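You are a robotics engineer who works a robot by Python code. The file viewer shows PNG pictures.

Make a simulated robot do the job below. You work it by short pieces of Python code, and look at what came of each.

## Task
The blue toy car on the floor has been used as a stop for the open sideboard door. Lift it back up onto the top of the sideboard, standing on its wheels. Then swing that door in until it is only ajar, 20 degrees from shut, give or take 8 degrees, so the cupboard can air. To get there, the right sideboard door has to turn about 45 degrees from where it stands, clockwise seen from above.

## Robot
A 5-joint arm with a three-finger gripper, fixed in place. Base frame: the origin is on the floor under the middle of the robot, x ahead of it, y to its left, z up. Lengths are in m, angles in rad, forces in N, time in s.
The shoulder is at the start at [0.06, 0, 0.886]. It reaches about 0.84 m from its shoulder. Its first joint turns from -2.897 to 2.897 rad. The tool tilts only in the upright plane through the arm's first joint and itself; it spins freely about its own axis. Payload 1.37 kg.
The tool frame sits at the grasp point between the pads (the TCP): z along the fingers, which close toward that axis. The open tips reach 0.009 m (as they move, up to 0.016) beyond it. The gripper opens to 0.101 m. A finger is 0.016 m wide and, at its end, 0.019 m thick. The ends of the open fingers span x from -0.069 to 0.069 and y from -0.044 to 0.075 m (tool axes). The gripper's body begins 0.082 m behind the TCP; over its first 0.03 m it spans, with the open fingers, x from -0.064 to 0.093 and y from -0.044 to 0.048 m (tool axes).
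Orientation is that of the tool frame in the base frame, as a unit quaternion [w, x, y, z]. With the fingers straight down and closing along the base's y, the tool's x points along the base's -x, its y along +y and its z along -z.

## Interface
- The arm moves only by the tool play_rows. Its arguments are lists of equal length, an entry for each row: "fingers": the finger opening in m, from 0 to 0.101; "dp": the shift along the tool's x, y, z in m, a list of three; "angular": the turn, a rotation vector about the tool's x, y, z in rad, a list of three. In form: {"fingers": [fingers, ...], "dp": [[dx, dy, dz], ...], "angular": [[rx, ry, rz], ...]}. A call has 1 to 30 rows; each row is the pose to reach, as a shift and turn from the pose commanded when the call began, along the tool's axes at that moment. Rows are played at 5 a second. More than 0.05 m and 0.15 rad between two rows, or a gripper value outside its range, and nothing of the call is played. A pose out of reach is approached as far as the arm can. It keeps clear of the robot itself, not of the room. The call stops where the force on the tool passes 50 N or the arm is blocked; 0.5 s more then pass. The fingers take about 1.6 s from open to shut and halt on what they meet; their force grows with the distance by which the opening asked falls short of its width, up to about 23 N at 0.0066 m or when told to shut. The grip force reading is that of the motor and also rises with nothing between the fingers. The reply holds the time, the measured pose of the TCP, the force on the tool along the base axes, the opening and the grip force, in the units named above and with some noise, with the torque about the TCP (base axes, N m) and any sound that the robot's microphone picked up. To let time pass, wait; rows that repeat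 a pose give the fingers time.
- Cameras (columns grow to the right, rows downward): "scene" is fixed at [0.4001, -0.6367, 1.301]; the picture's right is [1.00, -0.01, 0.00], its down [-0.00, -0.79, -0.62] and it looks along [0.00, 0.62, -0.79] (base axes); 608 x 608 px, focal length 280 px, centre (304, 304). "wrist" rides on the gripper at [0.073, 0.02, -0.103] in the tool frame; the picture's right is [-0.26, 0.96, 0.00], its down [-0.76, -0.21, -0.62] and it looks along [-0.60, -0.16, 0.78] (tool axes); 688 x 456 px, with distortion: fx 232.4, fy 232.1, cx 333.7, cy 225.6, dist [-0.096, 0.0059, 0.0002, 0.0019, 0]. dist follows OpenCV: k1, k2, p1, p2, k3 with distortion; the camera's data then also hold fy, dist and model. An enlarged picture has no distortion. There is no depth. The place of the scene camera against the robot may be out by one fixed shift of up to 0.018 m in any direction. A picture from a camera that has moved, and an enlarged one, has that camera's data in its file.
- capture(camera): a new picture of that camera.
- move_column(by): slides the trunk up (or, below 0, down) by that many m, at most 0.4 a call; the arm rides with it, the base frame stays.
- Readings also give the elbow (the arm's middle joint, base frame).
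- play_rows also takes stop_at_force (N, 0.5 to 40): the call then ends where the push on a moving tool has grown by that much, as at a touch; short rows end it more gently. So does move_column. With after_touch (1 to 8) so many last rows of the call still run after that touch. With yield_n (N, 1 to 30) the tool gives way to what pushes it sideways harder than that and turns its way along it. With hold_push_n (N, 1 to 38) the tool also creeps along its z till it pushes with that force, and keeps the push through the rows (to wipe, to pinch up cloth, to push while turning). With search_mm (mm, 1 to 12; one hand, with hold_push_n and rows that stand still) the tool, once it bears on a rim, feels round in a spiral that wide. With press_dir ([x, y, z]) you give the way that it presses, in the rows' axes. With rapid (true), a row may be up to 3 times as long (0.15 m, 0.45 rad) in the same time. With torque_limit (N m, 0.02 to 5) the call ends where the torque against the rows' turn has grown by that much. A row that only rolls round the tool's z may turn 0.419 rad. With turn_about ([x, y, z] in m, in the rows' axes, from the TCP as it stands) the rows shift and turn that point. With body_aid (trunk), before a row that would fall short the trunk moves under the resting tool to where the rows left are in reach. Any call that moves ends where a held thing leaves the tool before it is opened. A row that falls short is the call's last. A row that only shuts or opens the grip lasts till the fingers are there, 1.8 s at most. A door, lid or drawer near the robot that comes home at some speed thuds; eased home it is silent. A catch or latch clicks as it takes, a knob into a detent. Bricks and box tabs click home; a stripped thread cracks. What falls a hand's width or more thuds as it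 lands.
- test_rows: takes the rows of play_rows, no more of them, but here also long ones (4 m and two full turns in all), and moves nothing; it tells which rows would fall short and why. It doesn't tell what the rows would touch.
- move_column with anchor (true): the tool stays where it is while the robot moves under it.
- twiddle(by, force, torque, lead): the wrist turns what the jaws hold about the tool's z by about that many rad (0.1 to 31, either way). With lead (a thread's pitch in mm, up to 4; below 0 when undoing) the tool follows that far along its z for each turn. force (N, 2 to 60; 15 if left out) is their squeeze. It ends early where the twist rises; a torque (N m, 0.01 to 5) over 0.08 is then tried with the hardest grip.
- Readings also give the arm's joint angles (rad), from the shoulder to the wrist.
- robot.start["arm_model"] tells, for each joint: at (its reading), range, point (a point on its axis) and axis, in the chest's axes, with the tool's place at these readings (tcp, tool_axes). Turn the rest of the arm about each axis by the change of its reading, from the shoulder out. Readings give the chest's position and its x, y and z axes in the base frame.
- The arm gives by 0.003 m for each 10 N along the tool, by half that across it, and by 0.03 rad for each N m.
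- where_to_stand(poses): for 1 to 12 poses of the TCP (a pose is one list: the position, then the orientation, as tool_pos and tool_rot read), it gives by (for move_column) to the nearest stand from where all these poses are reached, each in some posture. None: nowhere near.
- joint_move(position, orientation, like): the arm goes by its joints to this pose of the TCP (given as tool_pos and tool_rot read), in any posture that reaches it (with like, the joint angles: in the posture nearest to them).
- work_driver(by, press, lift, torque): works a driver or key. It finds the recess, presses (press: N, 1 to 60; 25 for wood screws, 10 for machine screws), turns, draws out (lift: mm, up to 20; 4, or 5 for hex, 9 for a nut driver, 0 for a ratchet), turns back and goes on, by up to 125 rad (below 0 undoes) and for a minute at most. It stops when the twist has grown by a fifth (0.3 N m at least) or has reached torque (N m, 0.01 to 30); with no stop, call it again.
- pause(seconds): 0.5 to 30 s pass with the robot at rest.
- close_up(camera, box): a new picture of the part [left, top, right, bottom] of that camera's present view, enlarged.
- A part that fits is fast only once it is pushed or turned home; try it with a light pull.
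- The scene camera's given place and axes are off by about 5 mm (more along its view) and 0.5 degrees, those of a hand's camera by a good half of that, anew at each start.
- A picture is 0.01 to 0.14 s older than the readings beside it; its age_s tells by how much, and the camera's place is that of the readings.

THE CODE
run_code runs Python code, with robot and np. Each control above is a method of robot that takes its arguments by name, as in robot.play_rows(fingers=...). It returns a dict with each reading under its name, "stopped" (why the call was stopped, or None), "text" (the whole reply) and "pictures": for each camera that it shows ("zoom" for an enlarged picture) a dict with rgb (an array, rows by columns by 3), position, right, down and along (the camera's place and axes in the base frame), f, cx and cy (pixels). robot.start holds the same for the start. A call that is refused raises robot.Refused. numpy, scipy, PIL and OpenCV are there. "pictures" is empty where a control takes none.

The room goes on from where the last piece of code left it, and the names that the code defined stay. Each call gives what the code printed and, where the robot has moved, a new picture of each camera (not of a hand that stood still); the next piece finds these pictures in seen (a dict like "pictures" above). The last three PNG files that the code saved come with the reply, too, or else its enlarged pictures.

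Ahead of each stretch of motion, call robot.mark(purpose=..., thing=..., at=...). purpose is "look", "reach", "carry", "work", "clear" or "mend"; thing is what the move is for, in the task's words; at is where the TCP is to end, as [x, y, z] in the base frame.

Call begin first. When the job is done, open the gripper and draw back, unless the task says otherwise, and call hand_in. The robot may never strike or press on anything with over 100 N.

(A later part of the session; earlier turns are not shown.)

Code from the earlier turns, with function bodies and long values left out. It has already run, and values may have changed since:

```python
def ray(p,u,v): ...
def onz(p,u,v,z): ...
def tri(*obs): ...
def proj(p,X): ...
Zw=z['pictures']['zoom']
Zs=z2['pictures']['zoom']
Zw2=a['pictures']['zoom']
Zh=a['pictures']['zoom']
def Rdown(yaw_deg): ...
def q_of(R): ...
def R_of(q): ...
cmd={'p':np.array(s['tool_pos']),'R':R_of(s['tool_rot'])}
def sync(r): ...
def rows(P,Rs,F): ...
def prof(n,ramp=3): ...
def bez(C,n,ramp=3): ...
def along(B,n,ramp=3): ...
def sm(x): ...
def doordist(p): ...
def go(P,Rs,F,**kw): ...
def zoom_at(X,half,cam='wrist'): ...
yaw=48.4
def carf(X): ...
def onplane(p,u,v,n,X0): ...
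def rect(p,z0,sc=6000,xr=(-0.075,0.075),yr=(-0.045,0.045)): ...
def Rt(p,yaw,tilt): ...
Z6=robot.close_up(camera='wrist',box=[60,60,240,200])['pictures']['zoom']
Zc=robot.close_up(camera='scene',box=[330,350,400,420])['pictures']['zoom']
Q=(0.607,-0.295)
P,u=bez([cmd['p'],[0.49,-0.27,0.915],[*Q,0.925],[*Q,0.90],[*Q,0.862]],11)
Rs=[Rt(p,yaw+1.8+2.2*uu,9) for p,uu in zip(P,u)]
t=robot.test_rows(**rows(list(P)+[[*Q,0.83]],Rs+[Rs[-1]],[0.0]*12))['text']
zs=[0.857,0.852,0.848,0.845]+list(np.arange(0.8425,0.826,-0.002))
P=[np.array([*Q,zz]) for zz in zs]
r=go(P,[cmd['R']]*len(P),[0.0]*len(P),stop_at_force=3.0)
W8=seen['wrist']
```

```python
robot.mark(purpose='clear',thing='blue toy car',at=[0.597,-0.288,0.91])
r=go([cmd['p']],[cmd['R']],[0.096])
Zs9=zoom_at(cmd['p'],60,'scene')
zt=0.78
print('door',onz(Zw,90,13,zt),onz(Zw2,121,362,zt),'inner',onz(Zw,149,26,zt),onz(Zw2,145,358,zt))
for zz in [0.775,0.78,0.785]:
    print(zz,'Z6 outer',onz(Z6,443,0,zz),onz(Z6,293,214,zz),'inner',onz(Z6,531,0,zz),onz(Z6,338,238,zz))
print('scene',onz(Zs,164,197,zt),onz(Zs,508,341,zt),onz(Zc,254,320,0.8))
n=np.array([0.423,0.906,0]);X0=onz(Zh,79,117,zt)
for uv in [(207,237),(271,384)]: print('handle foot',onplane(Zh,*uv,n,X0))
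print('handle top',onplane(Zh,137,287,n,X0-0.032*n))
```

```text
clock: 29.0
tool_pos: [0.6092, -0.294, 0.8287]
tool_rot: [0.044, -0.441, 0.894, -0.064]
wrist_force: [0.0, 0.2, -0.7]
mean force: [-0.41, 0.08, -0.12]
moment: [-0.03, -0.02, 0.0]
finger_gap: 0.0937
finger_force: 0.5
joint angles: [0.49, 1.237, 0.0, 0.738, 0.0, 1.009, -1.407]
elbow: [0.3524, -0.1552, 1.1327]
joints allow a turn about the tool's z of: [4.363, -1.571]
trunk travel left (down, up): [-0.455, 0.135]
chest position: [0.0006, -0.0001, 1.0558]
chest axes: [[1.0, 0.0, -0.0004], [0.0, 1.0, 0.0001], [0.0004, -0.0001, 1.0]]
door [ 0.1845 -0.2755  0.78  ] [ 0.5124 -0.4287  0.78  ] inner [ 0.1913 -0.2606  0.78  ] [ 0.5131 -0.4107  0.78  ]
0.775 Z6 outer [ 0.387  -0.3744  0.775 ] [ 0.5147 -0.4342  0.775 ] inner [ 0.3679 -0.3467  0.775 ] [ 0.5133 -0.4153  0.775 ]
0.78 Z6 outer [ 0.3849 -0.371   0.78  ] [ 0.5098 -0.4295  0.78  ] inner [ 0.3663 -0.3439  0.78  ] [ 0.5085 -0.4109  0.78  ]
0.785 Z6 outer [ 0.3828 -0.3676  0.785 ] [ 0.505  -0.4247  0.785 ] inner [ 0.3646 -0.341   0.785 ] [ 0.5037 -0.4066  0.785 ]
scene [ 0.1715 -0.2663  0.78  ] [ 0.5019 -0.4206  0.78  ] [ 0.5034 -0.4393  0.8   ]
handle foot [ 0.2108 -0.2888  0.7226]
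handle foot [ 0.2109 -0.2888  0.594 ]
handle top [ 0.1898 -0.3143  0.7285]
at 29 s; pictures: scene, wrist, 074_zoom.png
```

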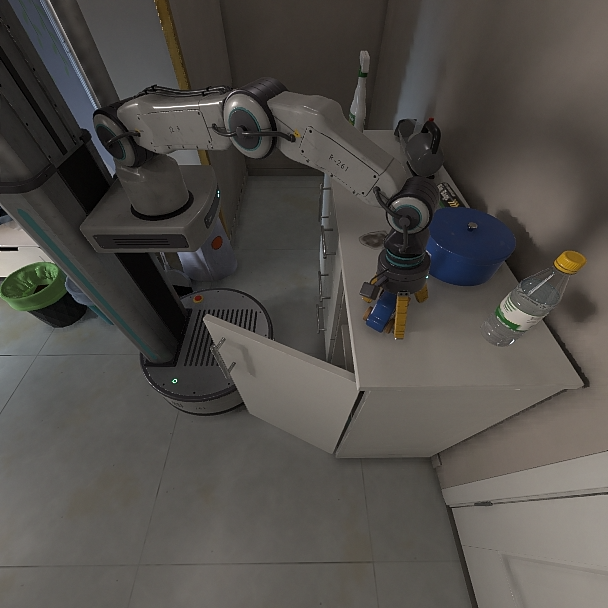

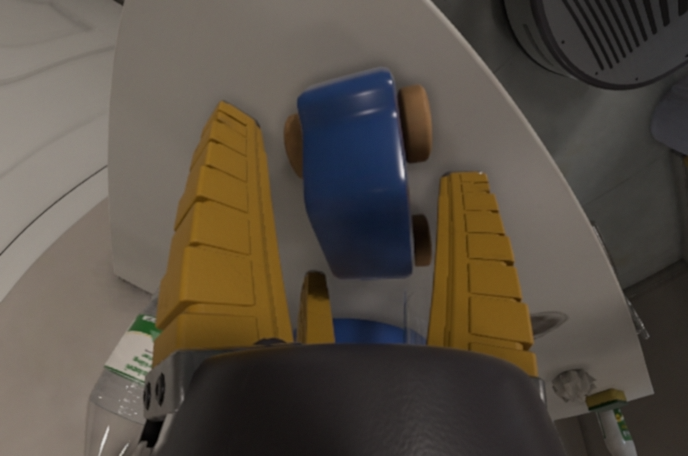

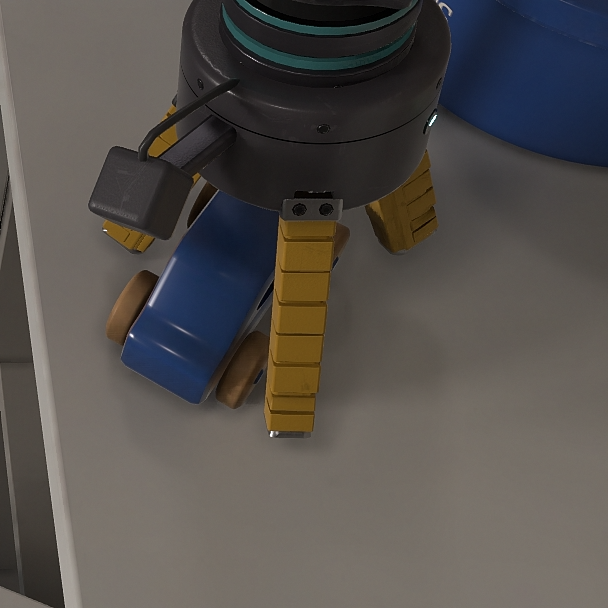

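```python
yw=yaw+4.0
robot.mark(purpose='clear',thing='blue toy car',at=[0.598,-0.289,0.905])
P,u=bez([cmd['p'],cmd['p']+[0,0,0.045],[0.598,-0.289,0.905]],5,ramp=2)
r=go(P,[Rt(p,yw,9) for p in P],[0.096]*5)
if r['stopped'] is None:
    E=np.array([0.258,-0.385,0.755])
    P,u=bez([cmd['p'],[0.50,-0.31,0.925],[0.33,-0.385,0.91],[0.255,-0.40,0.86],E],15)
    Rs=[Rt(p,yw,9*(1-sm((uu-0.1)/0.6))) for p,uu in zip(P,u)]
    F=np.clip(0.096*(1-(np.arange(15)-1)/8),0,0.096)
    for p,f in zip(P,F): print(p,round(f,3),round((p[0]-0.1845)*0.423+(p[1]+0.2755)*0.906,3))
    t=robot.test_rows(**rows(P,Rs,F))['text'];print(t)
    if t.startswith('every'):
        robot.mark(purpose='reach',thing='right sideboard door',at=E.tolist())
        r=go(P,Rs,F)
        Zs10=zoom_at(cmd['p'],70,'scene')
        Zs11=zoom_at([0.59,-0.285,0.83],50,'scene')
```

```text
clock: 30.4
tool_pos: [0.5979, -0.2877, 0.9042]
tool_rot: [0.044, -0.441, 0.894, -0.065]
wrist_force: [-0.5, 0.4, 0.1]
moment: [0.0, 0.01, 0.01]
finger_gap: 0.0937
finger_force: 0.8
joint angles: [0.492, 1.066, 0.0, 0.831, 0.0, 1.087, -1.408]
elbow: [0.3344, -0.1485, 1.1884]
joints allow a turn about the tool's z of: [4.363, -1.571]
trunk travel left (down, up): [-0.455, 0.135]
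chest position: [0.0006, -0.0001, 1.0558]
chest axes: [[1.0, 0.0, -0.0003], [0.0, 1.0, 0.0001], [0.0003, -0.0001, 1.0]]
[ 0.5901 -0.2908  0.9065] 0.096 0.158
[ 0.5709 -0.2957  0.9093] 0.096 0.145
[ 0.5404 -0.3047  0.9119] 0.084 0.124
[ 0.5068 -0.3155  0.9126] 0.072 0.1
[ 0.4734 -0.3269  0.9112] 0.06 0.076
[ 0.4401 -0.3385  0.9079] 0.048 0.051
[ 0.4071 -0.35    0.9023] 0.036 0.027
[ 0.3746 -0.3611  0.894 ] 0.024 0.003
[ 0.3429 -0.3715  0.8823] 0.012 -0.02
[ 0.313  -0.3805  0.8659] 0.0 -0.041
[ 0.2868 -0.387   0.8432] 0.0 -0.058
[ 0.268  -0.3896  0.8136] 0.0 -0.068
[ 0.2595 -0.3883  0.783 ] 0.0 -0.07
[ 0.2579 -0.3861  0.7632] 0.0 -0.069
[ 0.258 -0.385  0.755] 0.0 -0.068
every row is in reach
clock: 33.9
tool_pos: [0.2574, -0.3862, 0.7538]
tool_rot: [-0.001, -0.443, 0.896, 0.0]
wrist_force: [-0.3, 0.1, -0.7]
moment: [-0.02, -0.03, -0.03]
finger_gap: 0.0
finger_force: 21.2
joint angles: [1.096, 0.969, 0.0, 1.773, 0.0, 0.398, -2.014]
elbow: [0.1944, -0.2637, 1.2156]
joints allow a turn about the tool's z of: [4.887, -0.873]
trunk travel left (down, up): [-0.455, 0.135]
chest position: [-0.001, -0.002, 1.0557]
chest axes: [[1.0, 0.0, 0.0005], [0.0, 1.0, 0.0005], [-0.0005, -0.0005, 1.0]]
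at 34 s; pictures: scene, wrist, 080_zoom.png, 082_zoom.png
```

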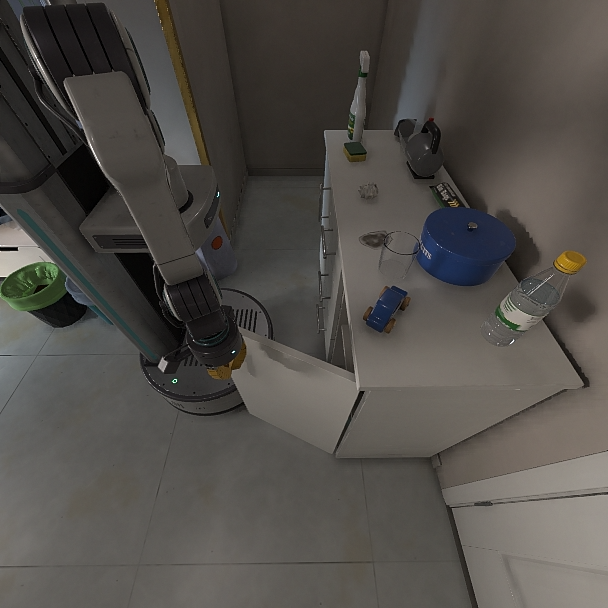

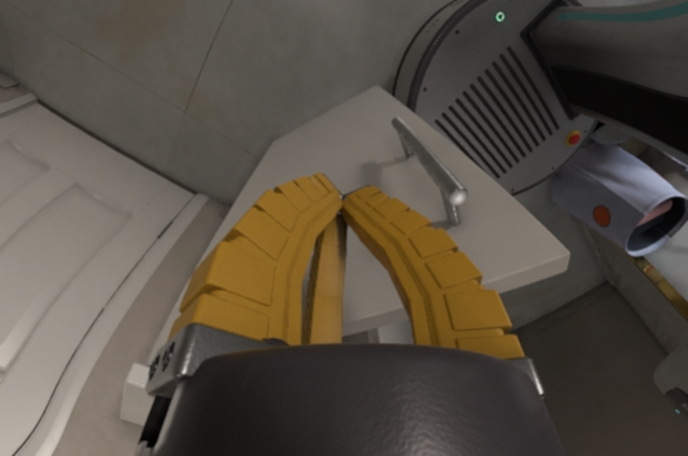

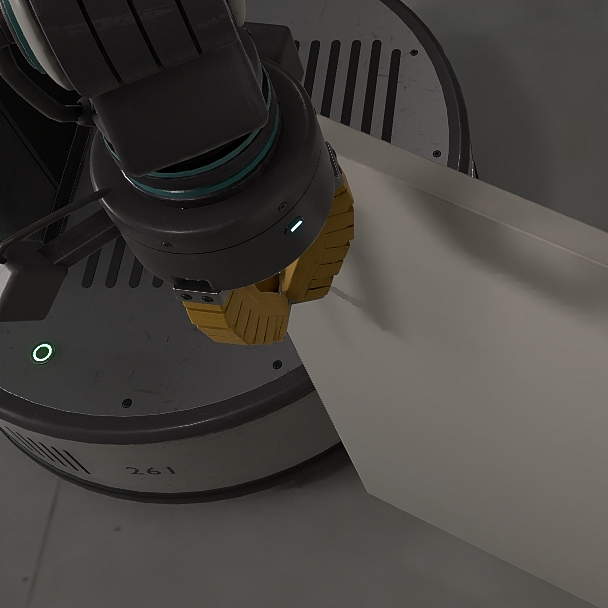

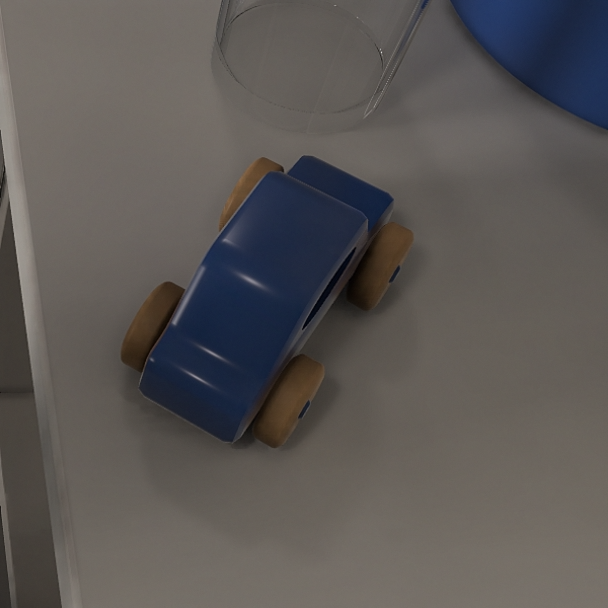

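```python
W10=seen['wrist']
print(tri((W10,570,253),(Zw,90,13)),tri((W10,566,271),(Zw,149,26)))
print('handle top',onz(W10,458,197,0.735))
Hh=np.array([0.528,-0.436])
def push(a,off,rad=0.265):
    a=np.radians(a);u=np.array([-np.sin(a),np.cos(a)]);n=np.array([-np.cos(a),-np.sin(a)])
    return np.r_[Hh+rad*u+off*n,0.755]
B=np.array([cmd['p']]+[push(a,0.036) for a in np.linspace(65,20.5,60)])
n=30
v=np.array([min(1,(i+1)/3,(n-i)/10) for i in range(n)]);v[:6]=np.minimum(v[:6],0.7);uu=np.cumsum(v)/v.sum()
L=np.r_[0,np.cumsum(np.linalg.norm(np.diff(B,axis=0),axis=1))]
P=np.array([np.interp(uu*L[-1],L,B[:,j]) for j in range(3)]).T
print(L[-1],np.diff(uu).max()*L[-1]*5,P[-1])
Rs=[Rdown(yw)]*n
print(robot.test_rows(**rows(P,Rs,[0.0]*n))['text'])
```

```text
(array([ 0.1842, -0.2758,  0.7777]), [0.0, 0.0]) (array([ 0.1913, -0.2607,  0.7782]), [0.0002, 0.0002])
handle top [ 0.2092 -0.3232  0.735 ]
0.23961693820299443 0.05141994382038517 [ 0.4015 -0.2004  0.755 ]
every row is in reach
at 34 s; pictures: scene, wrist
```

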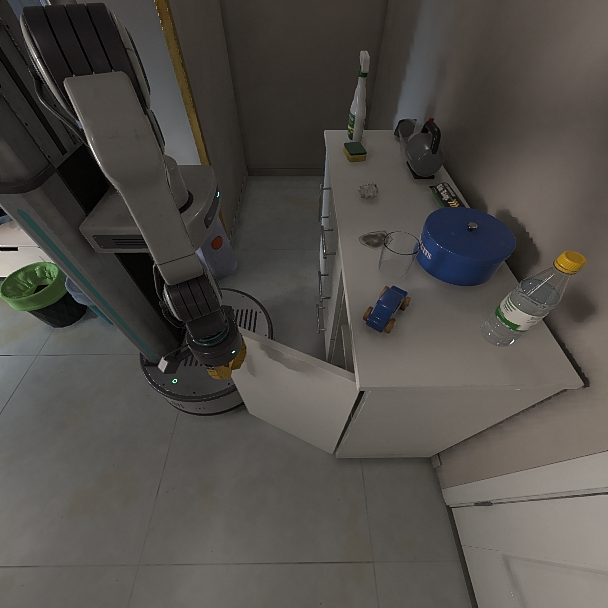

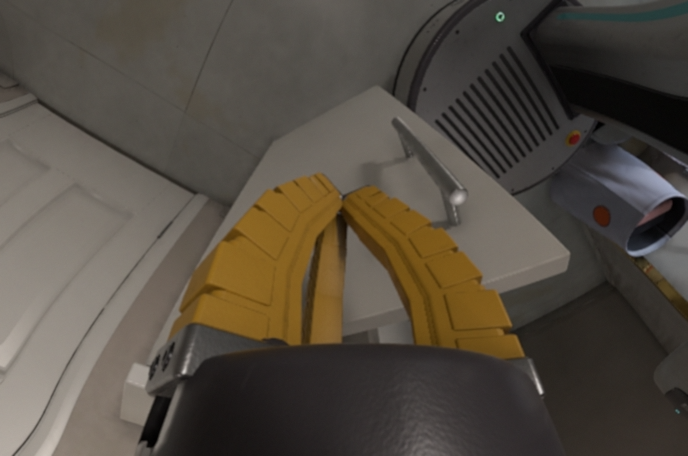

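```python
robot.mark(purpose='work',thing='right sideboard door',at=P[-1].tolist())
r=go(P,Rs,[0.0]*n)
Zd=robot.close_up(camera='scene',box=[250,230,430,410])['pictures']['zoom']
```

```text
clock: 40.4
tool_pos: [0.4008, -0.2005, 0.755]
tool_rot: [0.0, -0.444, 0.896, 0.001]
wrist_force: [-0.1, 0.1, 0.7]
moment: [-0.02, 0.01, -0.01]
finger_gap: 0.0
finger_force: 21.6
joint angles: [0.531, 0.918, 0.0, 1.944, 0.0, 0.281, -1.449]
elbow: [0.3105, -0.1473, 1.2302]
joints allow a turn about the tool's z of: [4.363, -1.571]
trunk travel left (down, up): [-0.455, 0.135]
chest position: [-0.0006, 0.0008, 1.0555]
chest axes: [[1.0, 0.0, 0.0], [0.0, 1.0, -0.0001], [0.0, 0.0001, 1.0]]
at 40 s; pictures: scene, wrist, 087_zoom.png
```

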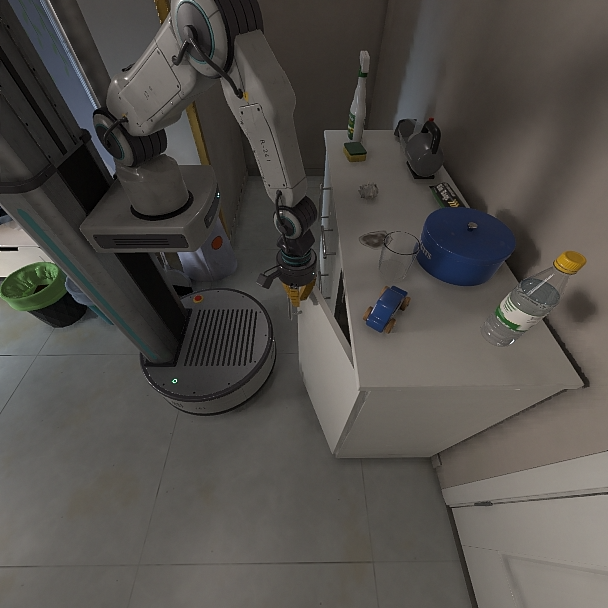

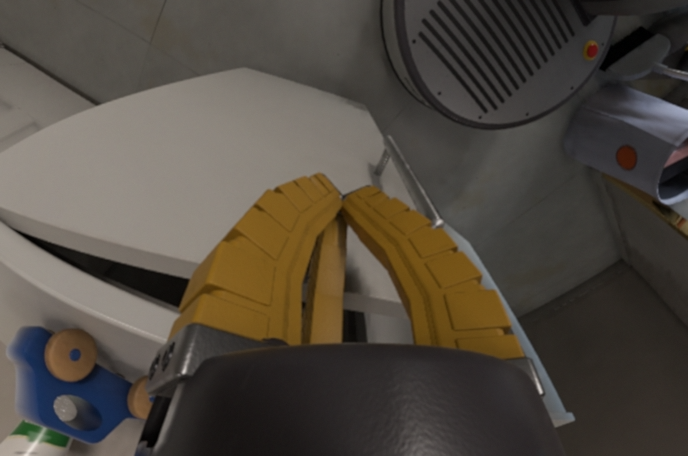

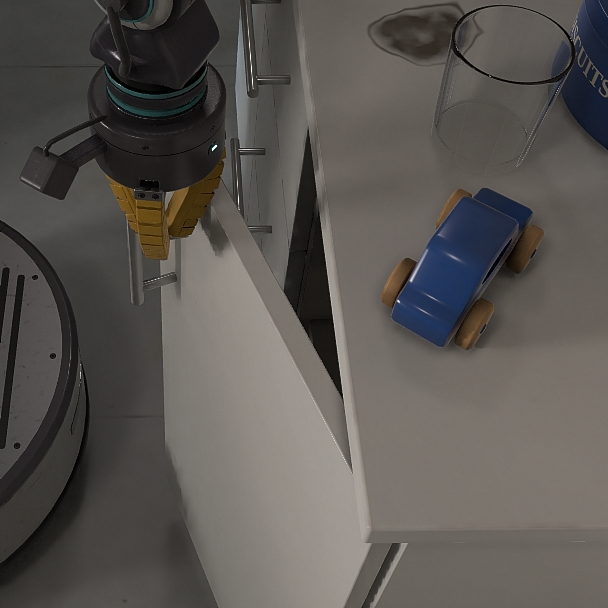

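```python
W11=seen['wrist']
def ang(a,b): d=b-a;return np.degrees(np.arctan2(-d[0],d[1]))
print('scene outer',ang(onz(Zd,352,472,.778),onz(Zd,222,226,.778)),'inner',ang(onz(Zd,342,397,.778),onz(Zd,245,223,.778)))
print('wrist inner',ang(onz(W11,22,233,.778),onz(W11,188,279,.778)))
print('front edge',ang(onz(Zd,362,540,.78),onz(Zd,307,125,.78)))
```

```text
scene outer 20.548421985435702 inner 20.861217249455194
wrist inner 20.347777399747514
front edge 0.3428300576992001
at 40 s; pictures: none, as the robot has not moved
```

```python
E=np.array([0.315,-0.232,0.93])
robot.mark(purpose='clear',thing='right sideboard door',at=E.tolist())
P,u=bez([cmd['p'],[0.35,-0.22,0.80],E],11)
F=np.clip(0.098*(np.arange(11)-2)/8,0,0.098)
r=go(P,[Rdown(yw)]*11,F)
Zd2=robot.close_up(camera='scene',box=[250,230,430,410])['pictures']['zoom']
Zt2=robot.close_up(camera='scene',box=[300,100,600,420])['pictures']['zoom']
```

```text
clock: 43.1
tool_pos: [0.3148, -0.2335, 0.9307]
tool_rot: [0.0, -0.444, 0.896, 0.0]
wrist_force: [-0.4, -0.3, -0.8]
moment: [0.0, 0.02, 0.01]
finger_gap: 0.0961
finger_force: 0.1
joint angles: [0.74, 0.387, 0.0, 2.115, 0.0, 0.637, -1.66]
elbow: [0.1788, -0.1071, 1.3549]
joints allow a turn about the tool's z of: [4.538, -1.222]
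trunk travel left (down, up): [-0.455, 0.135]
chest position: [-0.0009, 0.0007, 1.0555]
chest axes: [[1.0, 0.0, 0.0004], [0.0, 1.0, 0.0], [-0.0004, 0.0, 1.0]]
at 43 s; pictures: scene, wrist, 090_zoom.png, 091_zoom.png
```

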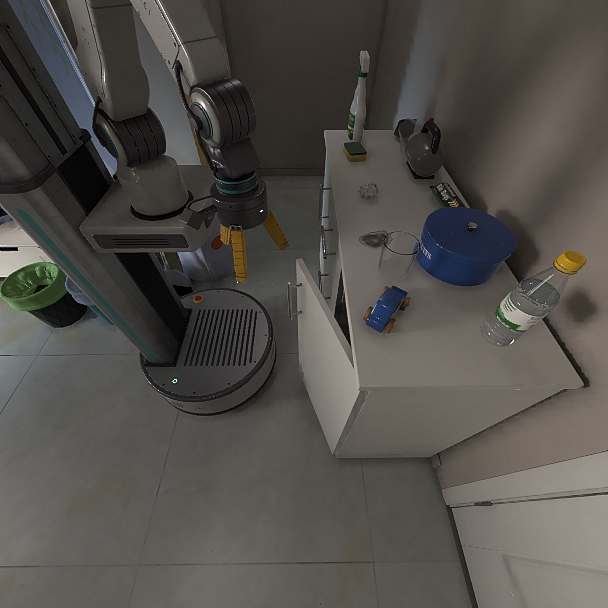

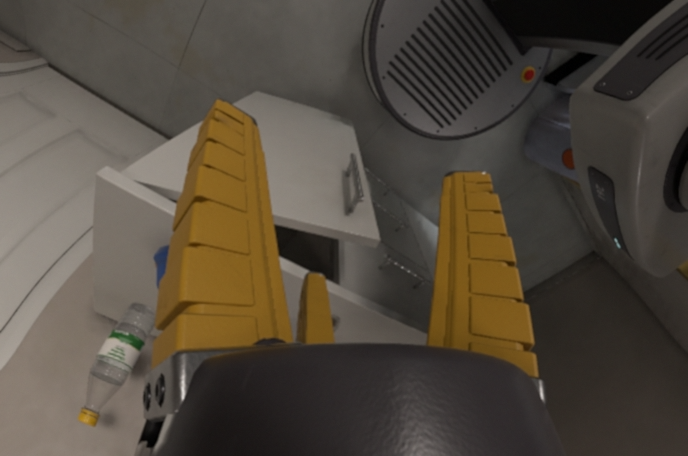

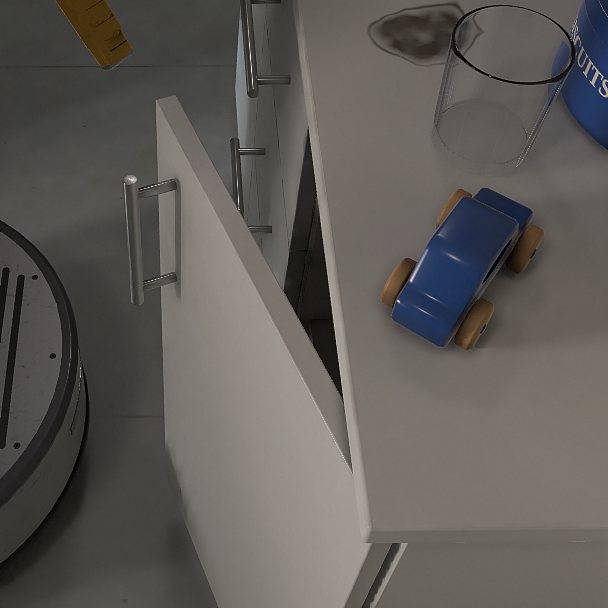

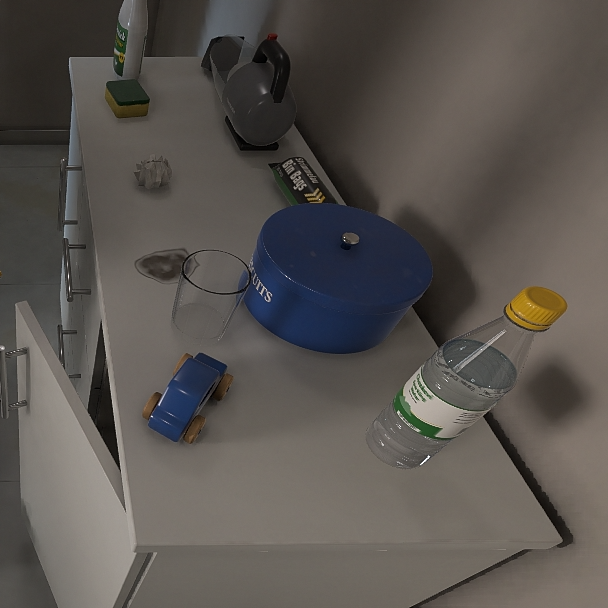

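Request:
hand_in()

```text
Handed in.
```

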